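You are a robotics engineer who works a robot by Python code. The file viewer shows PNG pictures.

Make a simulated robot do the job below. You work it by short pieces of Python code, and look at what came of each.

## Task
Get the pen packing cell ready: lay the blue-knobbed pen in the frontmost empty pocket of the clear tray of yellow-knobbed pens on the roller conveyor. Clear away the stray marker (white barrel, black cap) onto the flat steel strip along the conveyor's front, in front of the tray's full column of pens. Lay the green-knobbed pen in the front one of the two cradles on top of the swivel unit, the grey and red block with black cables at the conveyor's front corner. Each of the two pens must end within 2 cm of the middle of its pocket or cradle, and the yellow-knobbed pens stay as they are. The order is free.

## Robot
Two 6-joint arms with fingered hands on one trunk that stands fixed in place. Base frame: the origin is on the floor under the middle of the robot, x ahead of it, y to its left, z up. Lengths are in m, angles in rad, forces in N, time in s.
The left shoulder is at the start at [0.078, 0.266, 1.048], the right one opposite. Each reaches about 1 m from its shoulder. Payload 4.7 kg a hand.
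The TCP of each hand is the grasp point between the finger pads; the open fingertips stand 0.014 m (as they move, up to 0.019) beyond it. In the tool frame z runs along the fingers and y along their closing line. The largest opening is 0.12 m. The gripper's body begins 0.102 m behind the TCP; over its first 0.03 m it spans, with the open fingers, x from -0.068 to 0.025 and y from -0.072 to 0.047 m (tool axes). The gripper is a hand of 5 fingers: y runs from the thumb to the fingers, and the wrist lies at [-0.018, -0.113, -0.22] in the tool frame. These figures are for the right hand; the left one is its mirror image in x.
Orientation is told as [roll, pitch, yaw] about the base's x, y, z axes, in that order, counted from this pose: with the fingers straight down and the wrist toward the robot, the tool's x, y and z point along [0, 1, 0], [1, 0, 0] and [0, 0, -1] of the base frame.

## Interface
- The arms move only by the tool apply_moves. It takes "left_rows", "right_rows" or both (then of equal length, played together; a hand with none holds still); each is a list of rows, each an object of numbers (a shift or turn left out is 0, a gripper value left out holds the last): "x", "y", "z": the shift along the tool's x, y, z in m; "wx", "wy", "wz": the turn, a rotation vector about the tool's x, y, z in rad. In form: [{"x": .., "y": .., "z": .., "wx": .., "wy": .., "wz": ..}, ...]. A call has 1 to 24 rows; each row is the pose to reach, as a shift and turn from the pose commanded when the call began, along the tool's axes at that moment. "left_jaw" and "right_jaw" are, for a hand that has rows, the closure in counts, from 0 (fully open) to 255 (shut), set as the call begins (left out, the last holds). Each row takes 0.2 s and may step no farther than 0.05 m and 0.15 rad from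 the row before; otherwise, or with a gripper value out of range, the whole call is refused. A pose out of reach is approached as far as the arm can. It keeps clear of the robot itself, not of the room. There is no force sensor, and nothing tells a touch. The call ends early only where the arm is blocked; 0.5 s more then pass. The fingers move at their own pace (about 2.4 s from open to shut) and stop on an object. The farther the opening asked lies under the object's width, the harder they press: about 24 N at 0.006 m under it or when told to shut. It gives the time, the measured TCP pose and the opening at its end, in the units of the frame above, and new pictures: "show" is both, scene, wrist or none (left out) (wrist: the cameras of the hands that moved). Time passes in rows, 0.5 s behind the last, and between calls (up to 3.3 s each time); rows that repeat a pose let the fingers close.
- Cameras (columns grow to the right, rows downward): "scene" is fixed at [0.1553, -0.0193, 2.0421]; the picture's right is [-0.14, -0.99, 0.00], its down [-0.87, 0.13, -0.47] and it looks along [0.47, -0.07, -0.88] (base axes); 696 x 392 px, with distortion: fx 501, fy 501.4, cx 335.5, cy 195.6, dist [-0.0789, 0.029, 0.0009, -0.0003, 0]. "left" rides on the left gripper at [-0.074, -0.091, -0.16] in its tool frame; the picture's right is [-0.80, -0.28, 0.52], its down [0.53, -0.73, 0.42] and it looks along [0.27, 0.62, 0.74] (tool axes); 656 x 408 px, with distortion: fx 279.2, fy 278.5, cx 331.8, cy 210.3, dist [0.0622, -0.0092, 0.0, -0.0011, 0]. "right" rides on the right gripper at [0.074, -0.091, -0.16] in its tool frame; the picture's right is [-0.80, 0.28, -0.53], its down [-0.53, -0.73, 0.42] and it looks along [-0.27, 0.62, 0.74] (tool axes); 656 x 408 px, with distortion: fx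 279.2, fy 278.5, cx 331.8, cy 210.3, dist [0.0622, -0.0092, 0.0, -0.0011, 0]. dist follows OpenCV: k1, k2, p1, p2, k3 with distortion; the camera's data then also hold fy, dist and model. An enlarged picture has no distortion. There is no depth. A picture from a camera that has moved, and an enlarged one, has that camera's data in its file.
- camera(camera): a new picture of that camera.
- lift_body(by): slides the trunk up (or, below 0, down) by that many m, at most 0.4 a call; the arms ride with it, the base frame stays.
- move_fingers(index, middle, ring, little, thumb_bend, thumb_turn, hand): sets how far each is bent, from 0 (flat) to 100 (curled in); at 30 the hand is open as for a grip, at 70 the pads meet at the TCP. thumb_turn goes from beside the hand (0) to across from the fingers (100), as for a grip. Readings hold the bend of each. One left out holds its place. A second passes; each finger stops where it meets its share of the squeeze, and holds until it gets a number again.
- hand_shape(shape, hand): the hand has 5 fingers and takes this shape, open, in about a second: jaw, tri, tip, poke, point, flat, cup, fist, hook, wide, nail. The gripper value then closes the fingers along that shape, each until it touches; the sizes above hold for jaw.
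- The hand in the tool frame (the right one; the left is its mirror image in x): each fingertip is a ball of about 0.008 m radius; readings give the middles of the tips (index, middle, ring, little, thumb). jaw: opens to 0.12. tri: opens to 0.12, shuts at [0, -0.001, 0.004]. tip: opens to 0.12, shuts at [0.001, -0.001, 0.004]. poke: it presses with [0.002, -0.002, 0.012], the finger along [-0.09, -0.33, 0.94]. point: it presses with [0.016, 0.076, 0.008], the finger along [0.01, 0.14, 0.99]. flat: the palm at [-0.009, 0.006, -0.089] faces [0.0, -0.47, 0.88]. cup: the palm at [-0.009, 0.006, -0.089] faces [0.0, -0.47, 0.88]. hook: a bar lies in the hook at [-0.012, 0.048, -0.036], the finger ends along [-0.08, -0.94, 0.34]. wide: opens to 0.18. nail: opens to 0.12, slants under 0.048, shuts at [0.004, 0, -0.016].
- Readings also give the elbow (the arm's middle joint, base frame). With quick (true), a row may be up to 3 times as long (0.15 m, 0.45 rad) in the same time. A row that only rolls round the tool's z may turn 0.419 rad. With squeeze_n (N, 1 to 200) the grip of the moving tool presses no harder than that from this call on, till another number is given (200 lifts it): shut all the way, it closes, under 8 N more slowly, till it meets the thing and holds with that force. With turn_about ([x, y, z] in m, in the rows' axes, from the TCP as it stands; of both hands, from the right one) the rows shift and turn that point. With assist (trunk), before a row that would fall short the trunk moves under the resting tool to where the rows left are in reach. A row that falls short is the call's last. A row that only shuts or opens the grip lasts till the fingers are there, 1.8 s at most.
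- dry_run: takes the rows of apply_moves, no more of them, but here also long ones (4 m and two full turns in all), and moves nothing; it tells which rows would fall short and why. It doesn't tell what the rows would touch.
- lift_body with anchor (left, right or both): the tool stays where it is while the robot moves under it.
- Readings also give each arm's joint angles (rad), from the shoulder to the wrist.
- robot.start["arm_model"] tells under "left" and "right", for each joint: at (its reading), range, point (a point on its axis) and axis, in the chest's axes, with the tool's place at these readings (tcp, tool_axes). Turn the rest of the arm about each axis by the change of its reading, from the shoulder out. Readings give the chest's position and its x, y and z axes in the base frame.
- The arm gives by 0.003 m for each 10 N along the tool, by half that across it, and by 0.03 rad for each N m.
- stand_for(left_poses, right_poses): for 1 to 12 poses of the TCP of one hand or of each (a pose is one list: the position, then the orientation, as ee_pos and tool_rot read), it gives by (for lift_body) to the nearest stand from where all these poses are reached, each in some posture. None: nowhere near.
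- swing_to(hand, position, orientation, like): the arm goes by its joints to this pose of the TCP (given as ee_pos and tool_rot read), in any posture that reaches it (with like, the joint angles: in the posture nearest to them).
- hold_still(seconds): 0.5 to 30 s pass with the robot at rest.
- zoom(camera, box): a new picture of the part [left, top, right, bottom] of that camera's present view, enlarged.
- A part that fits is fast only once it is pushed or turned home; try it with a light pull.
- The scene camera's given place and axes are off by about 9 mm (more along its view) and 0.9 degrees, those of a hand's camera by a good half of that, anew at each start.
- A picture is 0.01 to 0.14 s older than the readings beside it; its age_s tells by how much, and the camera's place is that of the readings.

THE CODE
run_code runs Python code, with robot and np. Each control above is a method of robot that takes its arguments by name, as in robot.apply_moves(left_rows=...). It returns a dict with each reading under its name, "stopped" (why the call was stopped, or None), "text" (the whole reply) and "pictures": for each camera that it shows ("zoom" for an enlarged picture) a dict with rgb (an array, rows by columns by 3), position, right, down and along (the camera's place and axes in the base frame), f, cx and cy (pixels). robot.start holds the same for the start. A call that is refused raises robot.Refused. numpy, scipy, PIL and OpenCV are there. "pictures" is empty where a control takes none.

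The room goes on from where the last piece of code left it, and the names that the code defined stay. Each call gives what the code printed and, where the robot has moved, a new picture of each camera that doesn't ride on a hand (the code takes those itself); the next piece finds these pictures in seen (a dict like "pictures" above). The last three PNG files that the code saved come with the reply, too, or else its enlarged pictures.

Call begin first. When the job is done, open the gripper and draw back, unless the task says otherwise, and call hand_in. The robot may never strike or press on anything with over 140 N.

Request:
begin()

```text
The code runs in /workdir/runs/start0.
time_s: 0.0
left_ee_pos: [0.4413, 0.4057, 1.1292]
left_tool_rot: [0.002, 0.0, 0.001]
left_gripper_width: 0.1195
left_shape: jaw
left_bend: [30.0, 30.0, 30.0, 30.0, 30.0, 97.0]
left_fingertips: [[-0.0074, 0.0681, 0.0039], [0.013, 0.0682, 0.0043], [0.0334, 0.0694, 0.0003], [0.0503, 0.0666, -0.022], [0.0006, -0.0692, 0.0026]]
left_joint angles: [0.391, 2.368, 0.0, 2.161, 2.077, -0.946, 0.646]
left_elbow: [0.0319, 0.5635, 1.3488]
right_ee_pos: [0.313, -0.4042, 1.2024]
right_tool_rot: [0.0, -0.001, 0.0]
right_gripper_width: 0.1198
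right_shape: jaw
right_bend: [30.0, 30.0, 30.0, 30.0, 30.0, 97.0]
right_fingertips: [[0.0069, 0.0677, 0.0042], [-0.0129, 0.0675, 0.0051], [-0.0329, 0.0693, -0.0004], [-0.0506, 0.0675, -0.0223], [-0.0001, -0.069, 0.0044]]
right_joint angles: [1.066, 2.066, 0.0, 2.185, 2.154, -1.644, 0.829]
right_elbow: [0.0351, -0.6441, 1.2459]
trunk travel left (down, up): [-0.523, 0.417]
chest position: [0.0014, -0.0002, 1.0456]
chest axes: [[1.0, 0.0002, -0.0015], [-0.0002, 1.0, 0.0002], [0.0015, -0.0002, 1.0]]
at 0 s; pictures: scene
```

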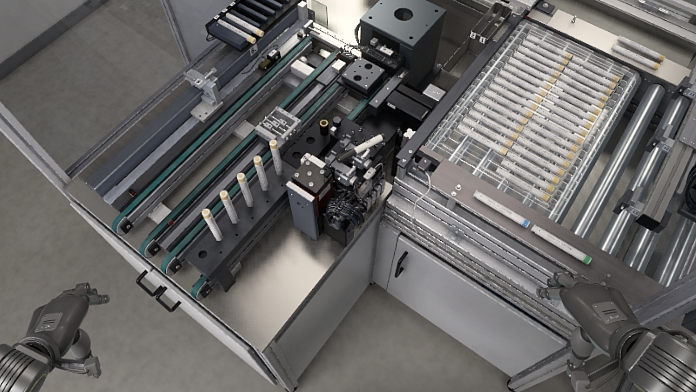

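```python
import cv2, json
from PIL import Image
print(robot.start.keys())
print(json.dumps(robot.start['arm_model'], default=str)[:4000])
def save(p, name):
    Image.fromarray(np.asarray(p['rgb']).astype(np.uint8)).save(name)
def info(p):
    return {k:v for k,v in p.items() if k!='rgb'}
print(info(robot.start['pictures']['scene']))
z=robot.zoom(camera='scene', box=[400,0,696,300]); print(info(z['pictures']['zoom']), z['pictures']['zoom']['rgb'].shape); save(z['pictures']['zoom'],'a.png')
z=robot.zoom(camera='scene', box=[280,110,410,250]); save(z['pictures']['zoom'],'b.png')
z=robot.zoom(camera='scene', box=[440,160,620,290]); save(z['pictures']['zoom'],'c.png')
```

```text
dict_keys(['stopped', 'text', 'time_s', 'left_ee_pos', 'left_tool_rot', 'left_gripper_width', 'left_shape', 'left_bend', 'left_fingertips', 'left_joint angles', 'left_elbow', 'right_ee_pos', 'right_tool_rot', 'right_gripper_width', 'right_shape', 'right_bend', 'right_fingertips', 'right_joint angles', 'right_elbow', 'trunk travel left (down, up)', 'chest position', 'chest axes', 'pictures', 'arm_model'])
{"left": {"at": [0.39008, 2.36806, 0.0, 2.16124, 2.07659, -0.94544, 0.64595], "range": [[-1.15192, 2.96706], [-0.40143, 2.56563], [0.0, 0.0], [0.03491, 2.51327], [-2.86234, 2.86234], [-2.00713, 2.00713], [-3.00197, 3.00197]], "point": [[0.0684, 0.1915, 0.0004], [0.0769, 0.2665, 0.002], [0.0536, 0.3574, 0.0892], [0.029, 0.5658, 0.3045], [0.1315, 0.5319, 0.3214], [0.3242, 0.4237, 0.3046], [0.3574, 0.4237, 0.2607]], "axis": [[0.0004, -0.9554, -0.2953], [0.9243, -0.1123, 0.3647], [0.0, 0.0, 0.0], [0.3352, 0.6958, -0.6352], [-0.8694, 0.4882, 0.076], [-0.48, -0.798, -0.3645], [-0.604, -0.0007, 0.797]], "slides": [false, false, false, false, false, false, false], "tcp": [0.4382, 0.406, 0.0846], "tool_axes":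 [[0.0003, 1.0, 0.0011], [1.0, -0.0003, 0.0028], [0.0028, 0.0011, -1.0]]}, "right": {"at": [1.06657, 2.06647, 0.0, 2.18602, 2.15304, -1.64375, 0.82973], "range": [[-1.15192, 2.96706], [-0.40143, 2.56563], [0.0, 0.0], [0.03491, 2.51327], [-2.86234, 2.86234], [-2.00713, 2.00713], [-3.00197, 3.00197]], "point": [[0.0684, -0.1911, 0.0005], [0.088, -0.2632, 0.0115], [0.0661, -0.3797, 0.0602], [0.0306, -0.643, 0.2007], [0.0865, -0.5854, 0.2749], [0.1956, -0.4222, 0.3779], [0.2288, -0.4222, 0.334]], "axis": [[-0.0004, -0.9553, 0.2957], [-0.482, -0.2589, -0.8371], [0.0, 0.0, 0.0], [-0.8594, 0.3259, 0.394], [0.4922, 0.7362, 0.4646], [0.5884, -0.6747, 0.4457], [0.604, 0.0002, -0.797]], "slides": [false, false, false, false, false, false, false], "tcp": [0.3096, -0.4043, 0.1579], "tool_axes": [[-0.0005, 1.0, -0.0001], [1.0, 0.0005, 0.0027], [0.0027, -0.0001, -1.0]]}}
{'position': array([ 0.1553, -0.0193,  2.0421]), 'right': array([-0.1433, -0.9897,  0.    ]), 'down': array([-0.8721,  0.1262, -0.4728]), 'along': array([ 0.4679, -0.0677, -0.8812]), 'f': 501.0, 'cx': 335.5, 'cy': 195.6, 'fy': 501.4, 'dist': array([-0.0789,  0.029 ,  0.0009, -0.0003,  0.    ]), 'model': 'radial', 'age_s': 0.056}
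{'position': array([ 0.1553, -0.0193,  2.0421]), 'right': array([-0.1433, -0.9897,  0.    ]), 'down': array([-0.8721,  0.1262, -0.4728]), 'along': array([ 0.4679, -0.0677, -0.8812]), 'f': 623.9, 'cx': 221.2, 'cy': 254.8, 'age_s': 0.056} (390, 696, 3)
at 0 s; pictures: a.png, b.png, c.png
```

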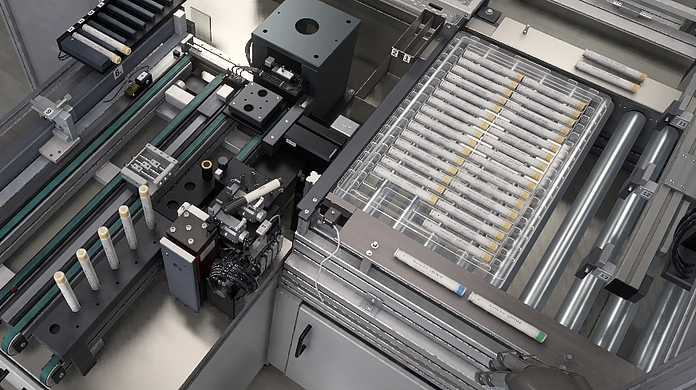

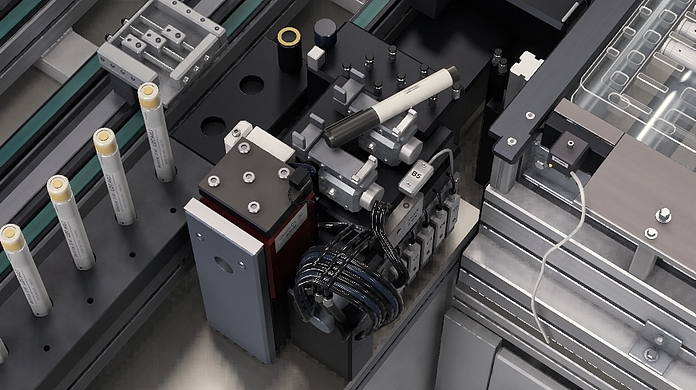

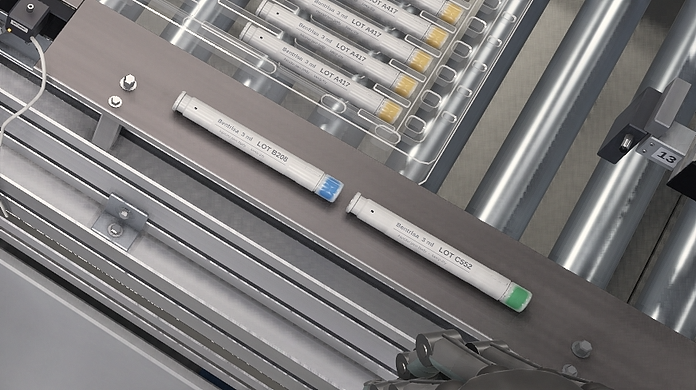

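```python
z=robot.zoom(camera='scene', box=[410,90,620,230]); save(z['pictures']['zoom'],'a.png')
z=robot.zoom(camera='scene', box=[305,120,405,200]); save(z['pictures']['zoom'],'b.png')
z=robot.zoom(camera='scene', box=[430,10,650,150]); save(z['pictures']['zoom'],'c.png')
```

```text
at 0 s; pictures: a.png, b.png, c.png
```

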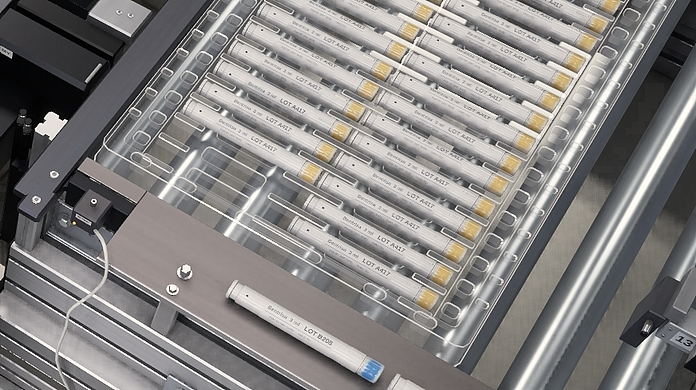

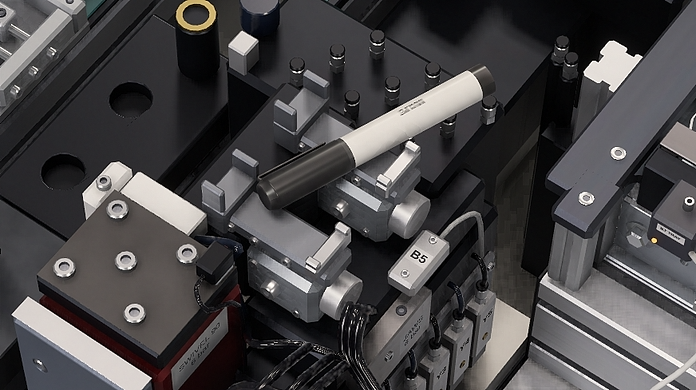

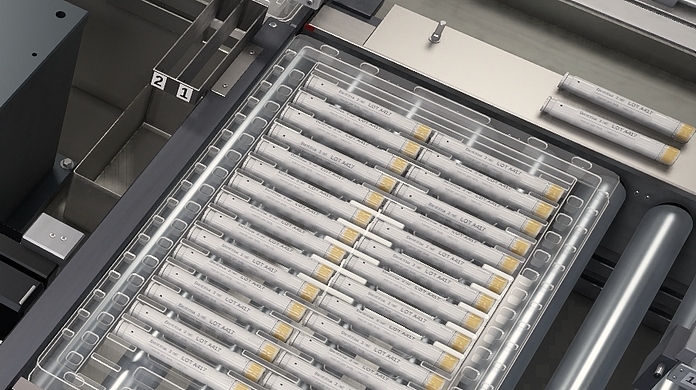

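```python
r=robot.camera(camera='right'); R0=r['pictures']['right']; print(info(R0)); save(R0,'a.png')
r=robot.camera(camera='left'); L0=r['pictures']['left']; print(info(L0)); save(L0,'b.png')
S0=robot.start['pictures']['scene']
print(r['text'])
```

```text
{'position': array([ 0.222 , -0.3327,  1.3606]), 'right': array([ 0.2813, -0.8036,  0.5244]), 'down': array([-0.7322, -0.533 , -0.4241]), 'along': array([ 0.6204, -0.2646, -0.7383]), 'f': 279.2, 'cx': 331.8, 'cy': 210.3, 'fy': 278.5, 'dist': array([ 0.0622, -0.0092,  0.    , -0.0011,  0.    ]), 'model': 'radial', 'age_s': 0.043}
{'position': array([0.3502, 0.3304, 1.2885]), 'right': array([-0.2794, -0.8027, -0.5269]), 'down': array([-0.7327,  0.5329, -0.4234]), 'along': array([ 0.6207,  0.2678, -0.737 ]), 'f': 279.2, 'cx': 331.8, 'cy': 210.3, 'fy': 278.5, 'dist': array([ 0.0622, -0.0092,  0.    , -0.0011,  0.    ]), 'model': 'radial', 'age_s': 0.028}
taken
at 0 s; pictures: a.png, b.png
```

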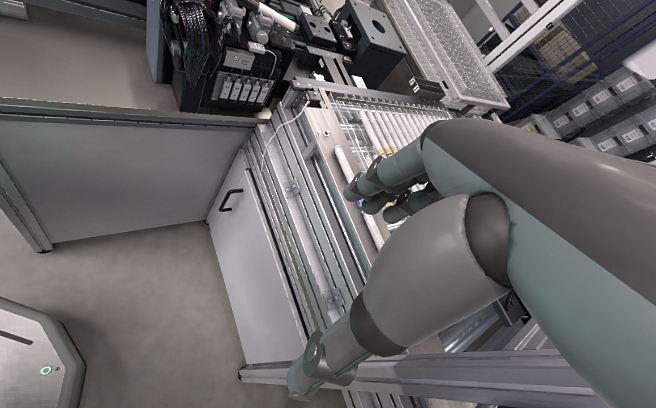

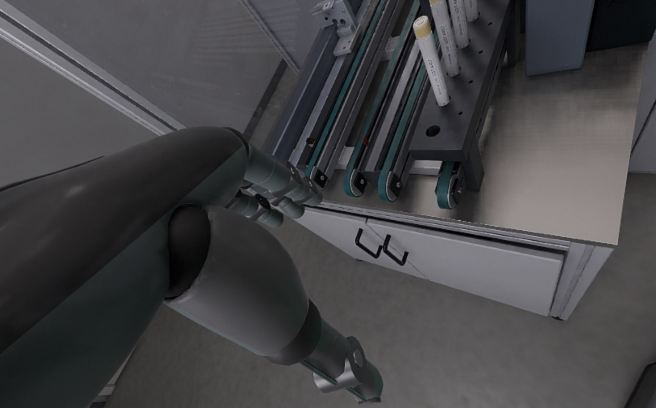

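```python
def K_of(p):
    return np.array([[p['f'],0,p['cx']],[0,p.get('fy',p['f']),p['cy']],[0,0,1.]])
def Rc(p): return np.array([p['right'],p['down'],p['along']]).T
def ray(p,u,v):
    d=p.get('dist',None)
    if d is not None:
        x=cv2.undistortPoints(np.array([[[u,v]]],float),K_of(p),np.array(d,float))[0,0]
    else:
        x=np.array([(u-p['cx'])/p['f'],(v-p['cy'])/p.get('fy',p['f'])])
    r=Rc(p)@np.array([x[0],x[1],1]); return np.array(p['position'],float), r/np.linalg.norm(r)
def atz(p,u,v,z):
    o,r=ray(p,u,v); return o+r*(z-o[2])/r[2]
def tri(*obs):
    A=np.zeros((3,3));b=np.zeros(3);rs=[]
    for p,u,v in obs:
        o,r=ray(p,u,v);M=np.eye(3)-np.outer(r,r);A+=M;b+=M@o;rs.append((o,M))
    X=np.linalg.solve(A,b)
    return X.round(4),[round(float(np.linalg.norm(M@(X-o))),4) for o,M in rs]
def proj(p,X):
    X=np.atleast_2d(np.array(X,float))
    Xc=(X-np.array(p['position']))@Rc(p)
    d=p.get('dist',None)
    uv,_=cv2.projectPoints(Xc,np.zeros(3),np.zeros(3),K_of(p),np.array(d,float) if d is not None else None)
    return uv[:,0,:]
def zoom(cam,box,name=None):
    p=robot.zoom(camera=cam,box=box)['pictures']['zoom']
    if name: save(p,name)
    return p
Z1=zoom('right',[220,0,420,130],'a.png')
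Z2=zoom('right',[270,100,450,260],'b.png')
Z3=zoom('scene',[480,220,696,392],'c.png')
SA=zoom('scene',[440,160,620,290]); SB=zoom('scene',[305,120,405,200]); SC=zoom('scene',[410,90,620,230])
print(Z1['rgb'].shape)
```

```text
(412, 656, 3)
at 0 s; pictures: a.png, b.png, c.png
```

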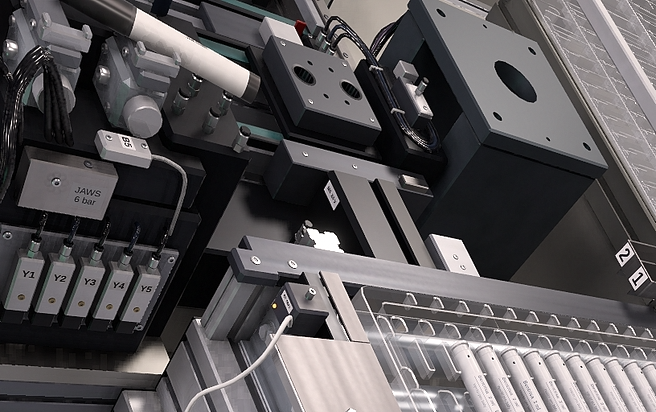

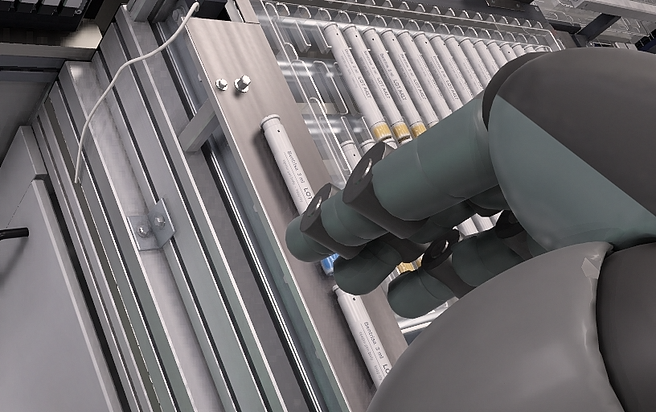

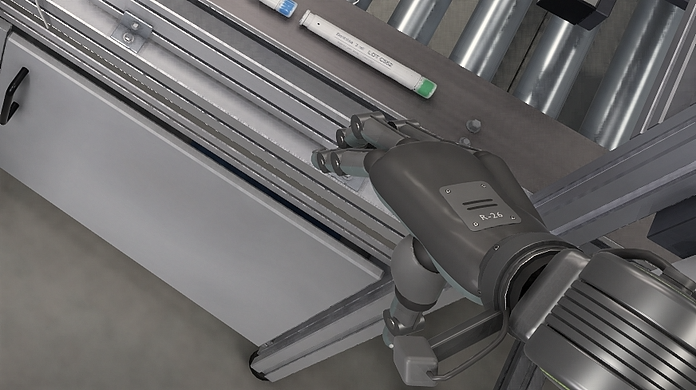

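```python
print('bolt1',tri((SA,129,81),(Z2,245,81)))
print('bolt2',tri((SA,116,100),(Z2,222,84)))
print('blue tail',tri((SA,181,102),(Z2,270,121)))
print('green tail',tri((SA,353,203),(Z2,343,288)))
print('B5',tri((SB,419,258),(Z1,127,143)))
print('marker end',tri((SB,487,80),(Z1,252,88)))
print('marker cap joint',tri((SB,349,153),(Z1,133,22)))
print('rail screw1',tri((SB,586,198),(Z1,255,260)))
print('rail screw2',tri((SB,618,153),(Z1,293,263)))
print('tray pen L front tail',tri((SC,186,108),(Z2,332,30)))
print('tray pen L front knob',tri((SC,310,172),(Z2,382,132)))
print('bracket',tri((SA,124,213),(Z2,159,220)))
```

```text
bolt1 (array([ 0.6872, -0.3917,  1.0053]), [0.0007, 0.0007])
bolt2 (array([ 0.6739, -0.3782,  1.0003]), [0.0011, 0.0011])
blue tail (array([ 0.6582, -0.4234,  1.0125]), [0.0025, 0.0025])
green tail (array([ 0.5512, -0.5232,  1.0188]), [0.0058, 0.0058])
B5 (array([ 0.7539, -0.1914,  1.0124]), [0.0038, 0.0038])
marker end (array([ 0.822 , -0.2328,  1.0559]), [0.0009, 0.0009])
marker cap joint (array([ 0.7926, -0.1609,  1.0537]), [0.0031, 0.0031])
rail screw1 (array([ 0.7957, -0.2869,  0.9769]), [0.0014, 0.0014])
rail screw2 (array([ 0.8192, -0.3084,  0.9786]), [0.0011, 0.0011])
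tray pen L front tail (array([ 0.8774, -0.4503,  0.9743]), [0.0003, 0.0003])
tray pen L front knob (array([ 0.7841, -0.5376,  0.9812]), [0.005, 0.005])
bracket (array([ 0.6264, -0.401 ,  0.8772]), [0.0007, 0.0007])
at 0 s; pictures: none, as the robot has not moved
```

```python
print('post foot', atz(Z3,262,362,0.0))
for z in [0.9,1.0,1.1,1.2,1.3,1.4]:
    print(z, atz(S0,650,303,z).round(3), atz(S0,695,277,z).round(3), atz(S0,695,305,z).round(3))
print('foot tri', tri((Z3,258,362),(R0,241,375)))
Z4=zoom('scene',[560,150,696,392],'a.png')
Z5=zoom('right',[300,250,656,408],'b.png')
Z6=zoom('right',[400,0,656,200],'c.png')
```

```text
post foot [ 0.31338407 -0.74269182  0.        ]
0.9 [ 0.367 -0.808  0.9  ] [ 0.411 -0.951  0.9  ] [ 0.345 -0.917  0.9  ]
1.0 [ 0.349 -0.739  1.   ] [ 0.388 -0.869  1.   ] [ 0.328 -0.839  1.   ]
1.1 [ 0.33 -0.67  1.1 ] [ 0.366 -0.788  1.1  ] [ 0.312 -0.76   1.1  ]
1.2 [ 0.311 -0.601  1.2  ] [ 0.344 -0.706  1.2  ] [ 0.295 -0.682  1.2  ]
1.3 [ 0.293 -0.532  1.3  ] [ 0.321 -0.625  1.3  ] [ 0.278 -0.603  1.3  ]
1.4 [ 0.274 -0.463  1.4  ] [ 0.299 -0.543  1.4  ] [ 0.262 -0.524  1.4  ]
foot tri (array([ 0.2922, -0.575 ,  0.4698]), [0.0148, 0.0148])
at 0 s; pictures: a.png, b.png, c.png
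```

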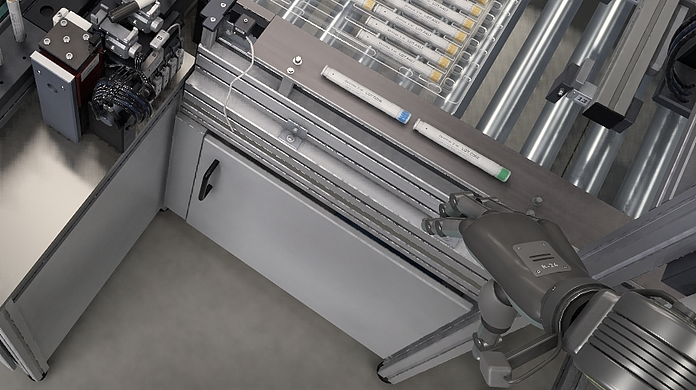

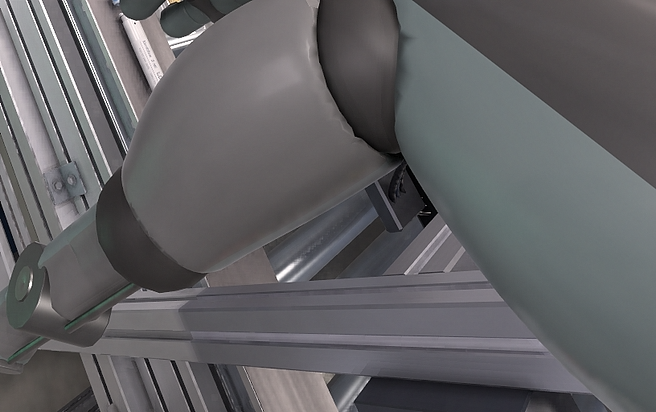

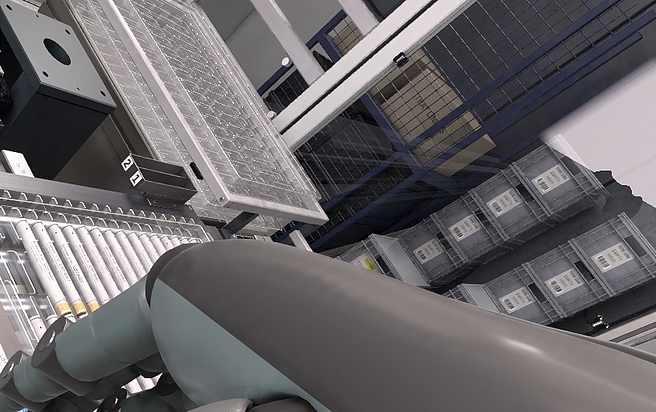

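```python
from scipy.spatial.transform import Rotation as Rot
from scipy.optimize import least_squares
RREF=np.array([[0,1,0],[1,0,0],[0,0,-1.]]).T
def rpy2R(rpy): return Rot.from_euler('xyz',rpy).as_matrix()@RREF
def R2rpy(R): return Rot.from_matrix(R@RREF.T).as_euler('xyz')
ST=dict(robot.start)
def upd(r):
    for k,v in r.items():
        if k not in('pictures',): ST[k]=v
    return r
def pose(h='right'): return np.array(ST[h+'_ee_pos'],float), rpy2R(ST[h+'_tool_rot'])
AM=robot.start['arm_model']
def fk(h,q,chest=None):
    m=AM[h]; chest=np.array(ST['chest position']) if chest is None else np.array(chest)
    Rr=np.eye(3); t=np.zeros(3); pts=[]
    for i in range(7):
        a=np.array(m['axis'][i]); p=np.array(m['point'][i])
        pts.append(Rr@p+t+chest)
        if np.linalg.norm(a)<.5: continue
        Ri=Rot.from_rotvec(a/np.linalg.norm(a)*(q[i]-m['at'][i])).as_matrix()
        t=Rr@(p-Ri@p)+t; Rr=Rr@Ri
    return Rr@np.array(m['tcp'])+t+chest, Rr@np.array(m['tool_axes']).T, np.array(pts)
def ik(h,P,R,q0=None,chest=None):
    q0=np.array(ST[h+'_joint angles'] if q0 is None else q0,float); idx=[0,1,3,4,5,6]
    rg=np.array(AM[h]['range'])[idx]
    def f(x):
        q=q0.copy(); q[idx]=x; p,Rr,_=fk(h,q,chest)
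        return np.r_[p-P,0.3*Rot.from_matrix(Rr@R.T).as_rotvec()]
    s=least_squares(f,np.clip(q0[idx],rg[:,0]+1e-3,rg[:,1]-1e-3),bounds=(rg[:,0],rg[:,1]))
    q=q0.copy(); q[idx]=s.x
    return q,np.linalg.norm(s.fun),fk(h,q,chest)[2]
def rows_to(h,P,R,step=0.03,astep=0.1,n=None):
    p0,R0_=pose(h); d=R0_.T@(np.array(P)-p0); w=Rot.from_matrix(R0_.T@R).as_rotvec()
    if n is None: n=max(1,int(np.ceil(max(np.linalg.norm(d)/step,np.linalg.norm(w)/astep))))
    return [dict(zip(['x','y','z','wx','wy','wz'],map(float,np.r_[d,w]*(i+1)/n))) for i in range(n)]
def stat(h='right'):
    print('t',ST['time_s'],'pos',np.round(ST[h+'_ee_pos'],4),'rot',np.round(ST[h+'_tool_rot'],3),'w',ST[h+'_gripper_width'],'elbow',np.round(ST[h+'_elbow'],3),'q',np.round(ST[h+'_joint angles'],2),'chest',np.round(ST['chest position'],3),'stopped',ST['stopped'])
def goto(P,R=None,h='right',step=0.03,astep=0.1,jaw=None,quiet=False,**kw):
    if R is None: R=pose(h)[1]
    for _ in range(5):
        rows=rows_to(h,P,R,step,astep); last=len(rows)<=24
        a={h+'_rows':rows[:24]}
        if jaw is not None: a[h+'_jaw']=jaw
        r=upd(robot.apply_moves(**a,**kw))
        if r['stopped']: print('STOPPED',r['stopped']); break
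        if last: break
    if not quiet: stat(h)
    return r
def cam(c='right',name=None):
    p=robot.camera(camera=c)['pictures'][c]
    if name: save(p,name)
    return p
np.set_printoptions(precision=4,suppress=True)
for P,yaw in [((0.6,-0.47,1.01),-0.8),((0.5,-0.57,1.01),-0.8),((0.8,-0.45,0.98),-0.8),((0.8,-0.18,1.05),-0.8),((0.8,-0.18,1.05),0.3),((0.75,-0.13,1.05),-0.8),((0.55,-0.45,1.15),-0.8)]:
    for cz in [1.0456,1.2,1.35]:
        q,e,pts=ik('right',np.array(P),rpy2R([0,0,yaw]),chest=[0,0,cz])
        print(P,yaw,cz,'err',round(e,4),'q',q.round(2),'elbow',pts[3].round(2),'wrist',pts[5].round(2))
```

```text
(0.6, -0.47, 1.01) -0.8 1.0456 err 0.0721 q [ 0.74  1.21  0.    2.05  0.96 -2.01  1.21] elbow [ 0.28 -0.64  0.99] wrist [ 0.46 -0.47  1.21]
(0.6, -0.47, 1.01) -0.8 1.2 err 0.042 q [ 0.53  0.92  0.    2.08  0.57 -2.01  1.09] elbow [ 0.28 -0.59  1.01] wrist [ 0.49 -0.44  1.22]
(0.6, -0.47, 1.01) -0.8 1.35 err 0.0 q [ 0.38  0.59  0.    2.    0.13 -1.94  0.89] elbow [ 0.26 -0.49  1.04] wrist [ 0.51 -0.4   1.23]
(0.5, -0.57, 1.01) -0.8 1.0456 err 0.0 q [ 0.57  1.55  0.    2.09  1.2  -1.93  1.29] elbow [ 0.18 -0.68  1.08] wrist [ 0.41 -0.5   1.23]
(0.5, -0.57, 1.01) -0.8 1.2 err 0.0 q [ 0.24  1.4   0.    2.2   0.91 -1.76  1.36] elbow [ 0.15 -0.68  1.14] wrist [ 0.41 -0.5   1.23]
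(0.5, -0.57, 1.01) -0.8 1.35 err 0.0 q [ 0.07  1.04  0.    2.14  0.51 -1.7   1.18] elbow [ 0.12 -0.63  1.14] wrist [ 0.41 -0.5   1.23]
(0.8, -0.45, 0.98) -0.8 1.0456 err 0.0 q [ 1.17  0.58  0.    1.28  0.04 -1.99  0.66] elbow [ 0.48 -0.42  0.97] wrist [ 0.71 -0.38  1.2 ]
(0.8, -0.45, 0.98) -0.8 1.2 err 0.0 q [ 0.92  0.51  0.    1.34  0.01 -1.82  0.73] elbow [ 0.44 -0.42  1.02] wrist [ 0.71 -0.38  1.2 ]
(0.8, -0.45, 0.98) -0.8 1.35 err 0.0 q [ 0.75  0.41  0.    1.24 -0.07 -1.55  0.79] elbow [ 0.4 -0.4  1.1] wrist [ 0.71 -0.38  1.2 ]
(0.8, -0.18, 1.05) -0.8 1.0456 err 0.0408 q [ 1.52  0.16  0.    0.92 -0.27 -2.01  0.81] elbow [ 0.51 -0.2   1.06] wrist [ 0.75 -0.11  1.27]
(0.8, -0.18, 1.05) -0.8 1.2 err 0.0086 q [ 1.16  0.06  0.    1.29 -0.4  -2.01  0.81] elbow [ 0.48 -0.21  1.05] wrist [ 0.71 -0.11  1.27]
(0.8, -0.18, 1.05) -0.8 1.35 err 0.0 q [ 0.94 -0.02  0.    1.28 -0.47 -1.8   0.88] elbow [ 0.43 -0.2   1.12] wrist [ 0.71 -0.11  1.27]
(0.8, -0.18, 1.05) 0.3 1.0456 err 0.0 q [ 1.34  0.36  0.    1.3   0.5  -1.94  0.1 ] elbow [ 0.51 -0.3   1.01] wrist [ 0.7  -0.23  1.27]
(0.8, -0.18, 1.05) 0.3 1.2 err 0.0 q [ 1.07  0.27  0.    1.44  0.4  -1.8   0.06] elbow [ 0.48 -0.3   1.04] wrist [ 0.7  -0.23  1.27]
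(0.8, -0.18, 1.05) 0.3 1.35 err 0.0 q [ 0.85  0.19  0.    1.41  0.31 -1.57 -0.03] elbow [ 0.42 -0.29  1.1 ] wrist [ 0.7  -0.23  1.27]
(0.75, -0.13, 1.05) -0.8 1.0456 err 0.0836 q [ 1.62  0.08  0.    0.76 -0.3  -2.01  0.88] elbow [ 0.51 -0.16  1.09] wrist [ 0.75 -0.04  1.28]
(0.75, -0.13, 1.05) -0.8 1.2 err 0.0389 q [ 1.08 -0.1   0.    1.45 -0.61 -2.01  0.76] elbow [ 0.45 -0.15  1.01] wrist [ 0.66 -0.05  1.24]
(0.75, -0.13, 1.05) -0.8 1.35 err 0.0 q [ 0.87 -0.15  0.    1.43 -0.62 -1.88  0.83] elbow [ 0.4  -0.15  1.09] wrist [ 0.66 -0.06  1.27]
(0.55, -0.45, 1.15) -0.8 1.0456 err 0.0665 q [ 0.08  2.57  0.    1.96  1.94 -0.92  1.29] elbow [ 0.08 -0.5   1.41] wrist [ 0.4  -0.44  1.35]
(0.55, -0.45, 1.15) -0.8 1.2 err 0.0667 q [ 0.67  1.32  0.    2.22  1.12 -2.01  1.4 ] elbow [ 0.25 -0.66  1.16] wrist [ 0.41 -0.45  1.35]
(0.55, -0.45, 1.15) -0.8 1.35 err 0.049 q [ 0.43  1.02  0.    2.25  0.71 -2.01  1.26] elbow [ 0.24 -0.62  1.17] wrist [ 0.43 -0.43  1.36]
at 0 s; pictures: none, as the robot has not moved
```

```python
for P,yaw in [((0.6,-0.47,1.01),-0.8),((0.6,-0.47,1.1),-0.8),((0.5,-0.57,1.01),-0.8),((0.5,-0.57,1.1),-0.8),((0.8,-0.45,0.98),-0.8),((0.8,-0.45,1.1),-0.8),((0.8,-0.18,1.05),0.3),((0.8,-0.18,1.15),0.3),((0.75,-0.13,1.05),-0.8),((0.75,-0.13,1.15),-0.8),((0.55,-0.45,1.15),-0.8),((0.55,-0.45,1.2),0),((0.313,-0.404,1.2),0)]:
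    for cz in [1.44]:
        q,e,pts=ik('right',np.array(P),rpy2R([0,0,yaw]),chest=[0,0,cz])
        print(P,yaw,cz,'err',round(e,4),'q',q.round(2),'elbow',pts[3].round(2),'wrist',pts[5].round(2))
for cz in [1.1,1.2,1.3,1.44]:
    for h in ['left','right']:
        P,R=pose(h); q,e,pts=ik(h,P,R,chest=[0,0,cz]); print(h,cz,round(e,4),q.round(2),pts[3].round(2))
print(robot.stand_for(right_poses=[[0.6,-0.47,1.01,0,0,-0.8],[0.6,-0.47,1.1,0,0,-0.8],[0.75,-0.13,1.1,0,0,-0.8],[0.8,-0.45,0.98,0,0,-0.8]])['text'])
```

```text
(0.6, -0.47, 1.01) -0.8 1.44 err 0.0 q [ 0.27  0.49  0.    1.89  0.01 -1.73  0.86] elbow [ 0.22 -0.46  1.09] wrist [ 0.51 -0.4   1.23]
(0.6, -0.47, 1.1) -0.8 1.44 err 0.0 q [ 0.38  0.59  0.    2.    0.13 -1.94  0.89] elbow [ 0.26 -0.49  1.13] wrist [ 0.51 -0.4   1.32]
(0.5, -0.57, 1.01) -0.8 1.44 err 0.0 q [-0.    0.84  0.    2.02  0.31 -1.56  1.06] elbow [ 0.1  -0.58  1.16] wrist [ 0.41 -0.5   1.23]
(0.5, -0.57, 1.1) -0.8 1.44 err 0.0 q [ 0.07  1.04  0.    2.14  0.51 -1.7   1.18] elbow [ 0.12 -0.63  1.23] wrist [ 0.41 -0.5   1.32]
(0.8, -0.45, 0.98) -0.8 1.44 err 0.0 q [ 0.7   0.36  0.    1.08 -0.12 -1.34  0.84] elbow [ 0.38 -0.38  1.16] wrist [ 0.71 -0.38  1.2 ]
(0.8, -0.45, 1.1) -0.8 1.44 err 0.0 q [ 0.78  0.43  0.    1.27 -0.05 -1.61  0.78] elbow [ 0.4 -0.4  1.2] wrist [ 0.71 -0.38  1.32]
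(0.8, -0.18, 1.05) 0.3 1.44 err 0.0 q [ 0.75  0.14  0.    1.31  0.27 -1.39 -0.09] elbow [ 0.4  -0.29  1.15] wrist [ 0.7  -0.23  1.27]
(0.8, -0.18, 1.15) 0.3 1.44 err 0.0 q [ 0.86  0.19  0.    1.42  0.31 -1.59 -0.03] elbow [ 0.43 -0.29  1.19] wrist [ 0.7  -0.23  1.37]
(0.75, -0.13, 1.05) -0.8 1.44 err 0.0 q [ 0.76 -0.18  0.    1.34 -0.63 -1.7   0.91] elbow [ 0.37 -0.15  1.15] wrist [ 0.66 -0.06  1.27]
(0.75, -0.13, 1.15) -0.8 1.44 err 0.0 q [ 0.88 -0.15  0.    1.44 -0.61 -1.9   0.83] elbow [ 0.4  -0.15  1.18] wrist [ 0.66 -0.06  1.37]
(0.55, -0.45, 1.15) -0.8 1.44 err 0.0281 q [ 0.33  0.73  0.    2.21  0.32 -2.01  1.04] elbow [ 0.23 -0.54  1.15] wrist [ 0.45 -0.41  1.36]
(0.55, -0.45, 1.2) 0 1.44 err 0.0 q [ 0.32  1.08  0.    2.18  0.94 -1.58  0.61] elbow [ 0.2  -0.63  1.26] wrist [ 0.44 -0.47  1.42]
(0.313, -0.404, 1.2) 0 1.44 err 0.0839 q [-0.51  2.05  0.    2.51  0.76 -0.62  1.43] elbow [ 0.12 -0.65  1.61] wrist [ 0.29 -0.47  1.41]
left 1.1 0.0 [ 0.35  2.26  0.    2.27  1.87 -0.93  0.81] [0.05 0.59 1.38]
right 1.1 0.0199 [ 1.1   1.92  0.    2.32  2.08 -1.72  1.  ] [ 0.08 -0.66  1.27]
left 1.2 0.0 [ 0.17  2.13  0.    2.44  1.49 -0.88  1.09] [0.09 0.63 1.43]
right 1.2 0.0499 [ 0.85  1.94  0.    2.51  1.94 -1.53  1.1 ] [ 0.08 -0.66  1.38]
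left 1.3 0.0 [-0.33  2.35  0.    2.5   0.75 -0.56  1.73] [0.16 0.58 1.58]
right 1.3 0.0853 [ 0.37  1.99  0.    2.51  1.7  -1.22  1.03] [ 0.09 -0.65  1.48]
left 1.44 0.0 [ 0.03  1.02  0.    2.49  0.76 -1.57  0.75] [0.11 0.63 1.22]
right 1.44 0.0847 [-0.49  2.04  0.    2.51  0.79 -0.63  1.41] [ 0.12 -0.65  1.61]
by: 0.4
at 0 s; pictures: scene
```

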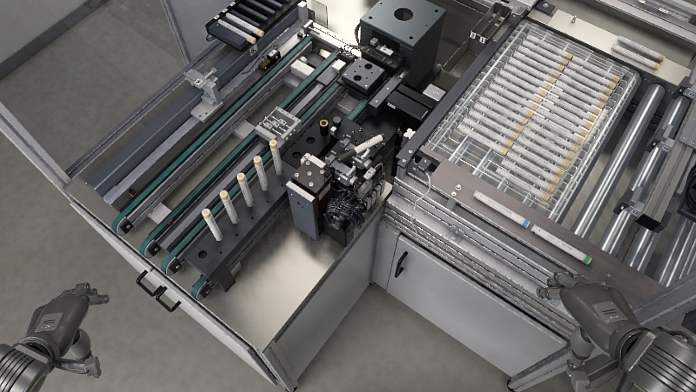

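```python
upd(robot.lift_body(by=0.2)); stat(); R1=cam('right','a.png')
upd(robot.lift_body(by=0.2)); stat(); stat('left'); R2=cam('right','b.png'); L2=cam('left','c.png')
```

```text
t 3.1 pos [ 0.3125 -0.4049  1.4025] rot [0.    0.001 0.   ] w 0.1197 elbow [ 0.032 -0.643  1.448] q [ 1.06  2.07  0.    2.19  2.15 -1.64  0.83] chest [ 0.002 -0.001  1.245] stopped None
t 6.0 pos [ 0.3149 -0.4047  1.6003] rot [0.001 0.001 0.001] w 0.1197 elbow [ 0.037 -0.644  1.644] q [ 1.07  2.06  0.    2.19  2.15 -1.65  0.83] chest [ 0.004 -0.002  1.446] stopped None
t 6.0 pos [0.4435 0.4054 1.5264] rot [ 0.002  0.004 -0.001] w 0.1195 elbow [0.032 0.568 1.753] q [ 0.39  2.37  0.    2.16  2.08 -0.95  0.65] chest [ 0.004 -0.002  1.446] stopped None
at 6 s; pictures: scene, a.png, b.png, c.png
```

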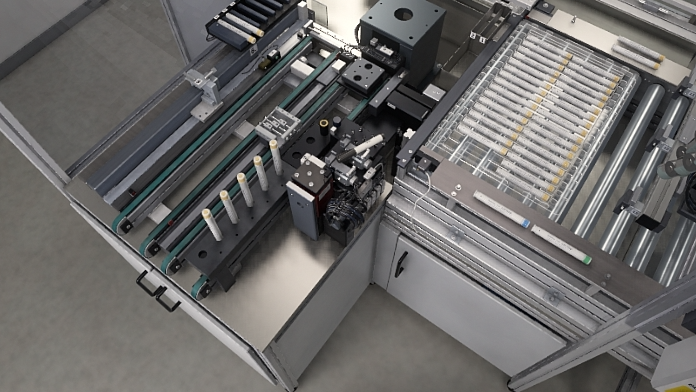

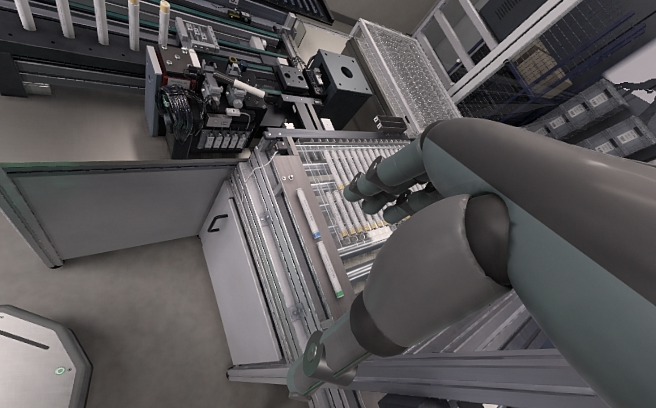

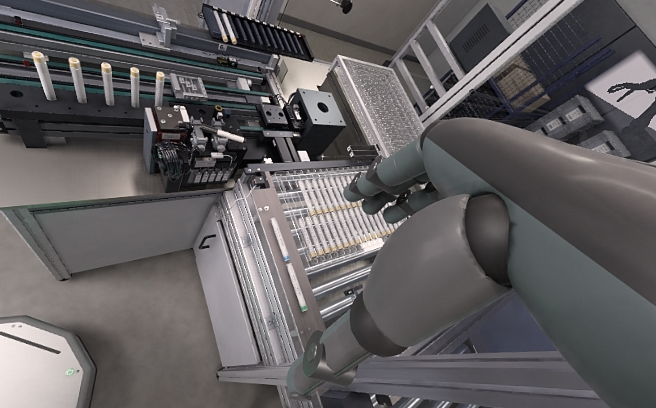

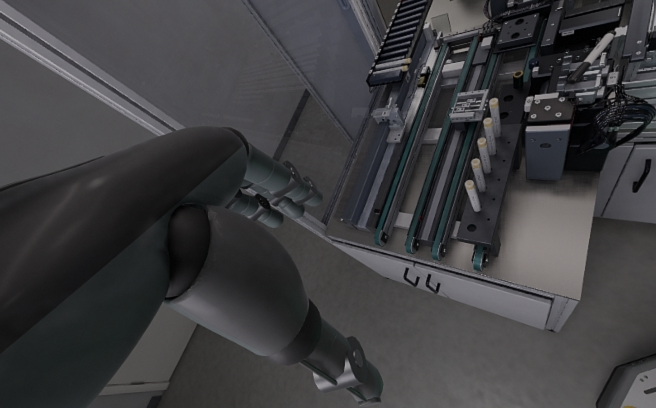

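```python
for p,u,v in [(R2,219,376),(R1,229,374),(R0,241,375),(S0,512,387)]: print(atz(p,u,v,0.03))
# post edges in R0 upper part
for p,u,v in [(R0,500,352),(R0,560,408),(R2,500,355),(R2,500,400)]:
    o,r=ray(p,u,v); print('bearing',np.degrees(np.arctan2(r[1],r[0])).round(1),o)
Z=zoom('scene',[560,260,696,392],'a.png')
Z=zoom('right',[330,300,656,408],'b.png')
q0=np.array(ST['right_joint angles'])
qt,e,pts=ik('right',np.array([0.62,-0.36,1.25]),rpy2R([0,0,0]),q0=[0.5,0.6,0,1.8,0.3,-1.8,0.6]); print(qt,e)
for s in np.linspace(0,1,11):
    p,R,pts=fk('right',q0+(qt-q0)*s); print(round(s,1),p.round(3),R2rpy(R).round(2),'elb',pts[3].round(2),'wr',pts[5].round(2))
```

```text
[ 0.3483 -0.7085  0.03  ]
[ 0.3533 -0.6999  0.03  ]
[ 0.3486 -0.7004  0.03  ]
[ 0.301  -0.7263  0.03  ]
bearing -67.0 [ 0.222  -0.3327  1.3606]
bearing -74.5 [ 0.222  -0.3327  1.3606]
bearing -67.6 [ 0.2246 -0.3329  1.761 ]
bearing -74.4 [ 0.2246 -0.3329  1.761 ]
[ 0.6431  0.6973  0.      2.1127  0.7031 -1.9772  0.5182] 4.4538834686897115e-09
0.0 [ 0.313 -0.406  1.603] [ 0. -0.  0.] elb [ 0.04 -0.65  1.65] wr [ 0.2  -0.42  1.82]
0.1 [ 0.359 -0.422  1.584] [-0.03 -0.01  0.04] elb [ 0.09 -0.66  1.62] wr [ 0.24 -0.44  1.8 ]
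0.2 [ 0.404 -0.433  1.56 ] [-0.06 -0.03  0.07] elb [ 0.14 -0.67  1.59] wr [ 0.29 -0.45  1.78]
0.3 [ 0.447 -0.439  1.532] [-0.07 -0.04  0.09] elb [ 0.18 -0.67  1.55] wr [ 0.33 -0.45  1.75]
0.4 [ 0.487 -0.44   1.5  ] [-0.08 -0.05  0.11] elb [ 0.23 -0.67  1.51] wr [ 0.36 -0.45  1.71]
0.5 [ 0.523 -0.437  1.464] [-0.08 -0.06  0.11] elb [ 0.26 -0.66  1.46] wr [ 0.4  -0.45  1.68]
0.6 [ 0.554 -0.429  1.424] [-0.07 -0.06  0.11] elb [ 0.29 -0.64  1.41] wr [ 0.43 -0.44  1.64]
0.7 [ 0.58  -0.417  1.383] [-0.06 -0.06  0.09] elb [ 0.32 -0.62  1.36] wr [ 0.46 -0.43  1.6 ]
0.8 [ 0.6   -0.402  1.339] [-0.04 -0.05  0.07] elb [ 0.33 -0.59  1.31] wr [ 0.48 -0.42  1.55]
0.9 [ 0.613 -0.383  1.294] [-0.02 -0.03  0.04] elb [ 0.34 -0.55  1.26] wr [ 0.49 -0.4   1.51]
1.0 [ 0.62 -0.36  1.25] [0. 0. 0.] elb [ 0.35 -0.51  1.22] wr [ 0.51 -0.38  1.47]
at 6 s; pictures: a.png, b.png
```

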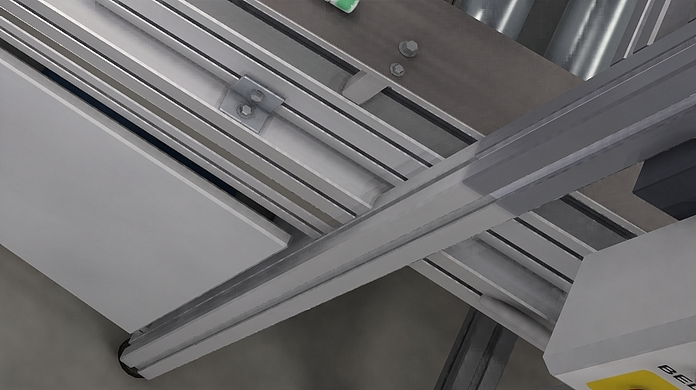

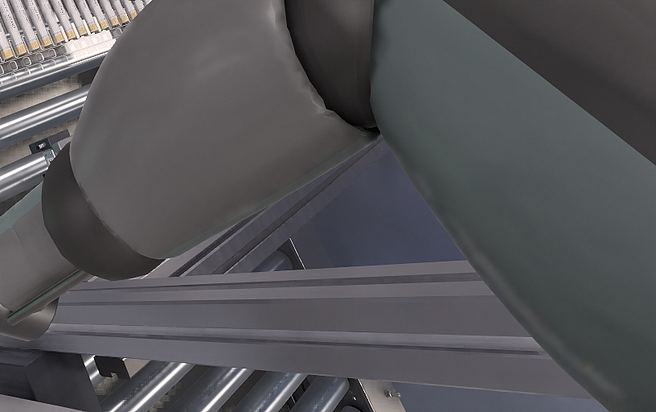

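```python
Zb=zoom('scene',[560,260,696,392])
for z in [0.9,1.0,1.1,1.2,1.3]:
    print(z, atz(Zb,545,360,z).round(3), atz(Zb,582,255,z).round(3), atz(Zb,640,388,z).round(3))
POST=np.array([0.35,-0.70])
def segd(a,b,c=POST):
    a=a[:2];b=b[:2];t=np.clip((c-a)@(b-a)/max((b-a)@(b-a),1e-9),0,1);return np.linalg.norm(a+t*(b-a)-c)
def clear(pts): return min(segd(pts[1],pts[3]),segd(pts[3],pts[5]))
def showpath(qs,n=6):
    for a,b in zip(qs[:-1],qs[1:]):
        for s in np.linspace(0,1,n):
            q=np.array(a)+(np.array(b)-np.array(a))*s
            p,R,pts=fk('right',q); print(round(s,1),p.round(3),R2rpy(R).round(2),'elb',pts[3].round(2),'wr',pts[5].round(2),'clr',round(clear(pts),3))
qm=[0.45,1.3,0,2.3,1.3,-1.6,0.6]
qm2=[0.35,0.7,0,2.2,0.8,-1.7,0.4]
qt,e,pts=ik('right',np.array([0.62,-0.28,1.22]),rpy2R([0,0,0]),q0=[0.5,0.6,0,1.8,0.3,-1.8,0.6]); print(qt,e)
showpath([q0,qm,qm2,qt])
```

```text
0.9 [ 0.195 -0.733  0.9  ] [ 0.264 -0.797  0.9  ] [ 0.165 -0.796  0.9  ]
1.0 [ 0.191 -0.671  1.   ] [ 0.255 -0.729  1.   ] [ 0.164 -0.728  1.   ]
1.1 [ 0.188 -0.608  1.1  ] [ 0.245 -0.661  1.1  ] [ 0.164 -0.66   1.1  ]
1.2 [ 0.184 -0.546  1.2  ] [ 0.236 -0.593  1.2  ] [ 0.163 -0.592  1.2  ]
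1.3 [ 0.181 -0.483  1.3  ] [ 0.226 -0.525  1.3  ] [ 0.162 -0.524  1.3  ]
[ 0.6161  0.4429  0.      2.1491  0.4617 -2.0071  0.42  ] 0.020578104677279628
0.0 [ 0.313 -0.406  1.603] [ 0. -0.  0.] elb [ 0.04 -0.65  1.65] wr [ 0.2  -0.42  1.82] clr 0.285
0.2 [ 0.371 -0.42   1.556] [-0.04  0.03  0.06] elb [ 0.1  -0.66  1.62] wr [ 0.26 -0.44  1.78] clr 0.226
0.4 [ 0.421 -0.428  1.499] [-0.06  0.05  0.12] elb [ 0.15 -0.67  1.57] wr [ 0.32 -0.44  1.73] clr 0.178
0.6 [ 0.459 -0.431  1.435] [-0.07  0.06  0.17] elb [ 0.18 -0.68  1.51] wr [ 0.36 -0.45  1.66] clr 0.144
0.8 [ 0.486 -0.428  1.365] [-0.06  0.06  0.21] elb [ 0.21 -0.68  1.44] wr [ 0.39 -0.45  1.59] clr 0.126
1.0 [ 0.499 -0.421  1.295] [-0.04  0.06  0.24] elb [ 0.21 -0.67  1.37] wr [ 0.4  -0.45  1.52] clr 0.125
0.0 [ 0.499 -0.421  1.295] [-0.04  0.06  0.24] elb [ 0.21 -0.67  1.37] wr [ 0.4  -0.45  1.52] clr 0.125
0.2 [ 0.518 -0.41   1.267] [-0.02  0.03  0.24] elb [ 0.22 -0.65  1.32] wr [ 0.42 -0.45  1.49] clr 0.124
0.4 [ 0.534 -0.398  1.237] [0.   0.01 0.24] elb [ 0.23 -0.63  1.28] wr [ 0.43 -0.44  1.46] clr 0.131
0.6 [ 0.547 -0.382  1.208] [0.03 0.   0.23] elb [ 0.24 -0.6   1.23] wr [ 0.44 -0.43  1.43] clr 0.145
0.8 [ 0.557 -0.364  1.178] [ 0.05 -0.01  0.21] elb [ 0.24 -0.57  1.19] wr [ 0.45 -0.42  1.4 ] clr 0.167
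1.0 [ 0.563 -0.343  1.148] [ 0.08 -0.    0.2 ] elb [ 0.25 -0.53  1.15] wr [ 0.46 -0.4   1.37] clr 0.197
0.0 [ 0.563 -0.343  1.148] [ 0.08 -0.    0.2 ] elb [ 0.25 -0.53  1.15] wr [ 0.46 -0.4   1.37] clr 0.197
0.2 [ 0.579 -0.335  1.159] [ 0.06 -0.01  0.16] elb [ 0.27 -0.51  1.15] wr [ 0.47 -0.39  1.38] clr 0.204
0.4 [ 0.594 -0.325  1.171] [ 0.05 -0.02  0.13] elb [ 0.29 -0.49  1.15] wr [ 0.48 -0.37  1.39] clr 0.216
0.6 [ 0.607 -0.314  1.184] [ 0.04 -0.03  0.09] elb [ 0.31 -0.47  1.15] wr [ 0.49 -0.35  1.4 ] clr 0.233
0.8 [ 0.618 -0.302  1.198] [ 0.04 -0.03  0.06] elb [ 0.34 -0.45  1.15] wr [ 0.5  -0.33  1.41] clr 0.254
1.0 [ 0.627 -0.288  1.213] [ 0.04 -0.03  0.02] elb [ 0.36 -0.42  1.16] wr [ 0.51 -0.32  1.43] clr 0.278
at 6 s; pictures: 029_zoom.png
```

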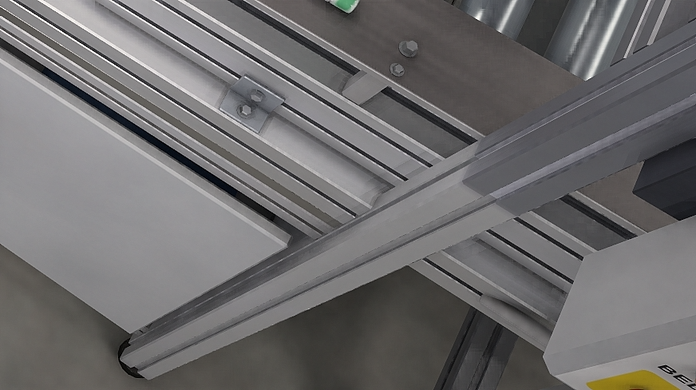

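```python
P=np.array([0.30,-0.40,1.55]); R=rpy2R([0,0.35,0])
q,e,pts=ik('right',P,R); print(q,e,pts[3],pts[5],clear(pts))
if e<1e-3 and clear(pts)>0.19:
    goto(P,R); R3=cam('right','a.png'); Z7=zoom('right',[200,280,450,408],'b.png')
```

```text
[ 0.661   2.2982  0.      2.17    2.3608 -1.4895  0.6279] 1.1191819935944042e-08 [ 0.0021 -0.5914  1.7182] [ 0.269  -0.4179  1.7958] 0.28066388748618987
t 8.2 pos [ 0.2988 -0.3999  1.5527] rot [-0.001  0.351 -0.004] w 0.1197 elbow [ 0.001 -0.59   1.718] q [ 0.67  2.3   0.    2.16  2.36 -1.51  0.63] chest [0.001 0.    1.444] stopped None
at 8 s; pictures: scene, a.png, b.png
```

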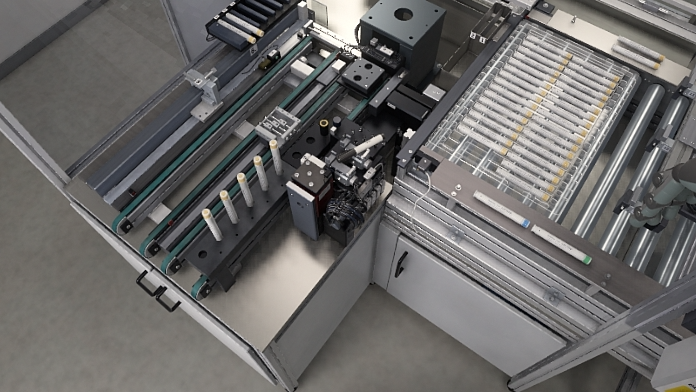

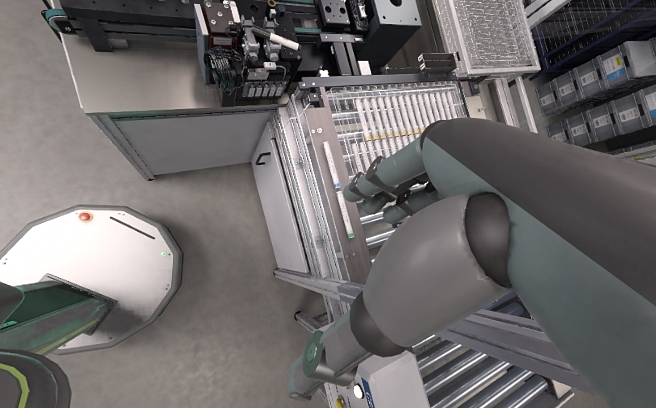

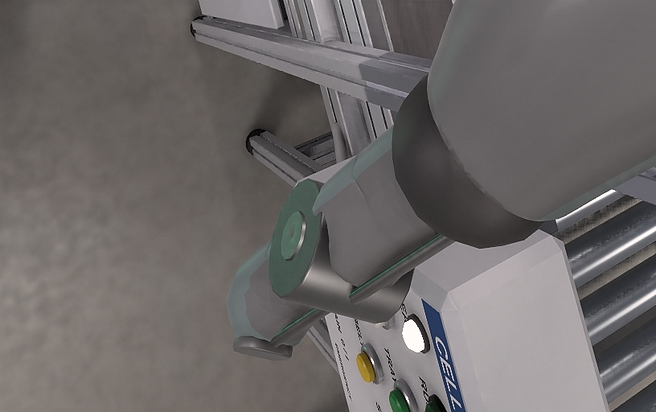

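```python
print(tri((Zb,545,360),(Z7,303,180)))
print(tri((Zb,582,255),(Z7,360,155)))
for z in [0.9,1.0,1.1,1.2,1.3,1.4]:
    print(z, atz(Z7,440,290,z).round(3), atz(Z7,560,240,z).round(3), atz(Z7,303,180,z).round(3))
print('post foot', atz(Z7,196,28,0.02))
```

```text
(array([ 0.2096, -0.6993,  0.936 ]), [0.0191, 0.0191])
(array([ 0.2631, -0.6938,  1.0391]), [0.0145, 0.0145])
0.9 [ 0.184 -0.927  0.9  ] [ 0.299 -1.069  0.9  ] [ 0.224 -0.705  0.9  ]
1.0 [ 0.194 -0.855  1.   ] [ 0.296 -0.98   1.   ] [ 0.23 -0.66  1.  ]
1.1 [ 0.205 -0.783  1.1  ] [ 0.292 -0.891  1.1  ] [ 0.235 -0.614  1.1  ]
1.2 [ 0.215 -0.711  1.2  ] [ 0.289 -0.802  1.2  ] [ 0.241 -0.569  1.2  ]
1.3 [ 0.225 -0.639  1.3  ] [ 0.285 -0.713  1.3  ] [ 0.246 -0.523  1.3  ]
1.4 [ 0.236 -0.567  1.4  ] [ 0.282 -0.624  1.4  ] [ 0.252 -0.478  1.4  ]
post foot [ 0.3598 -0.7061  0.02  ]
at 8 s; pictures: none, as the robot has not moved
```

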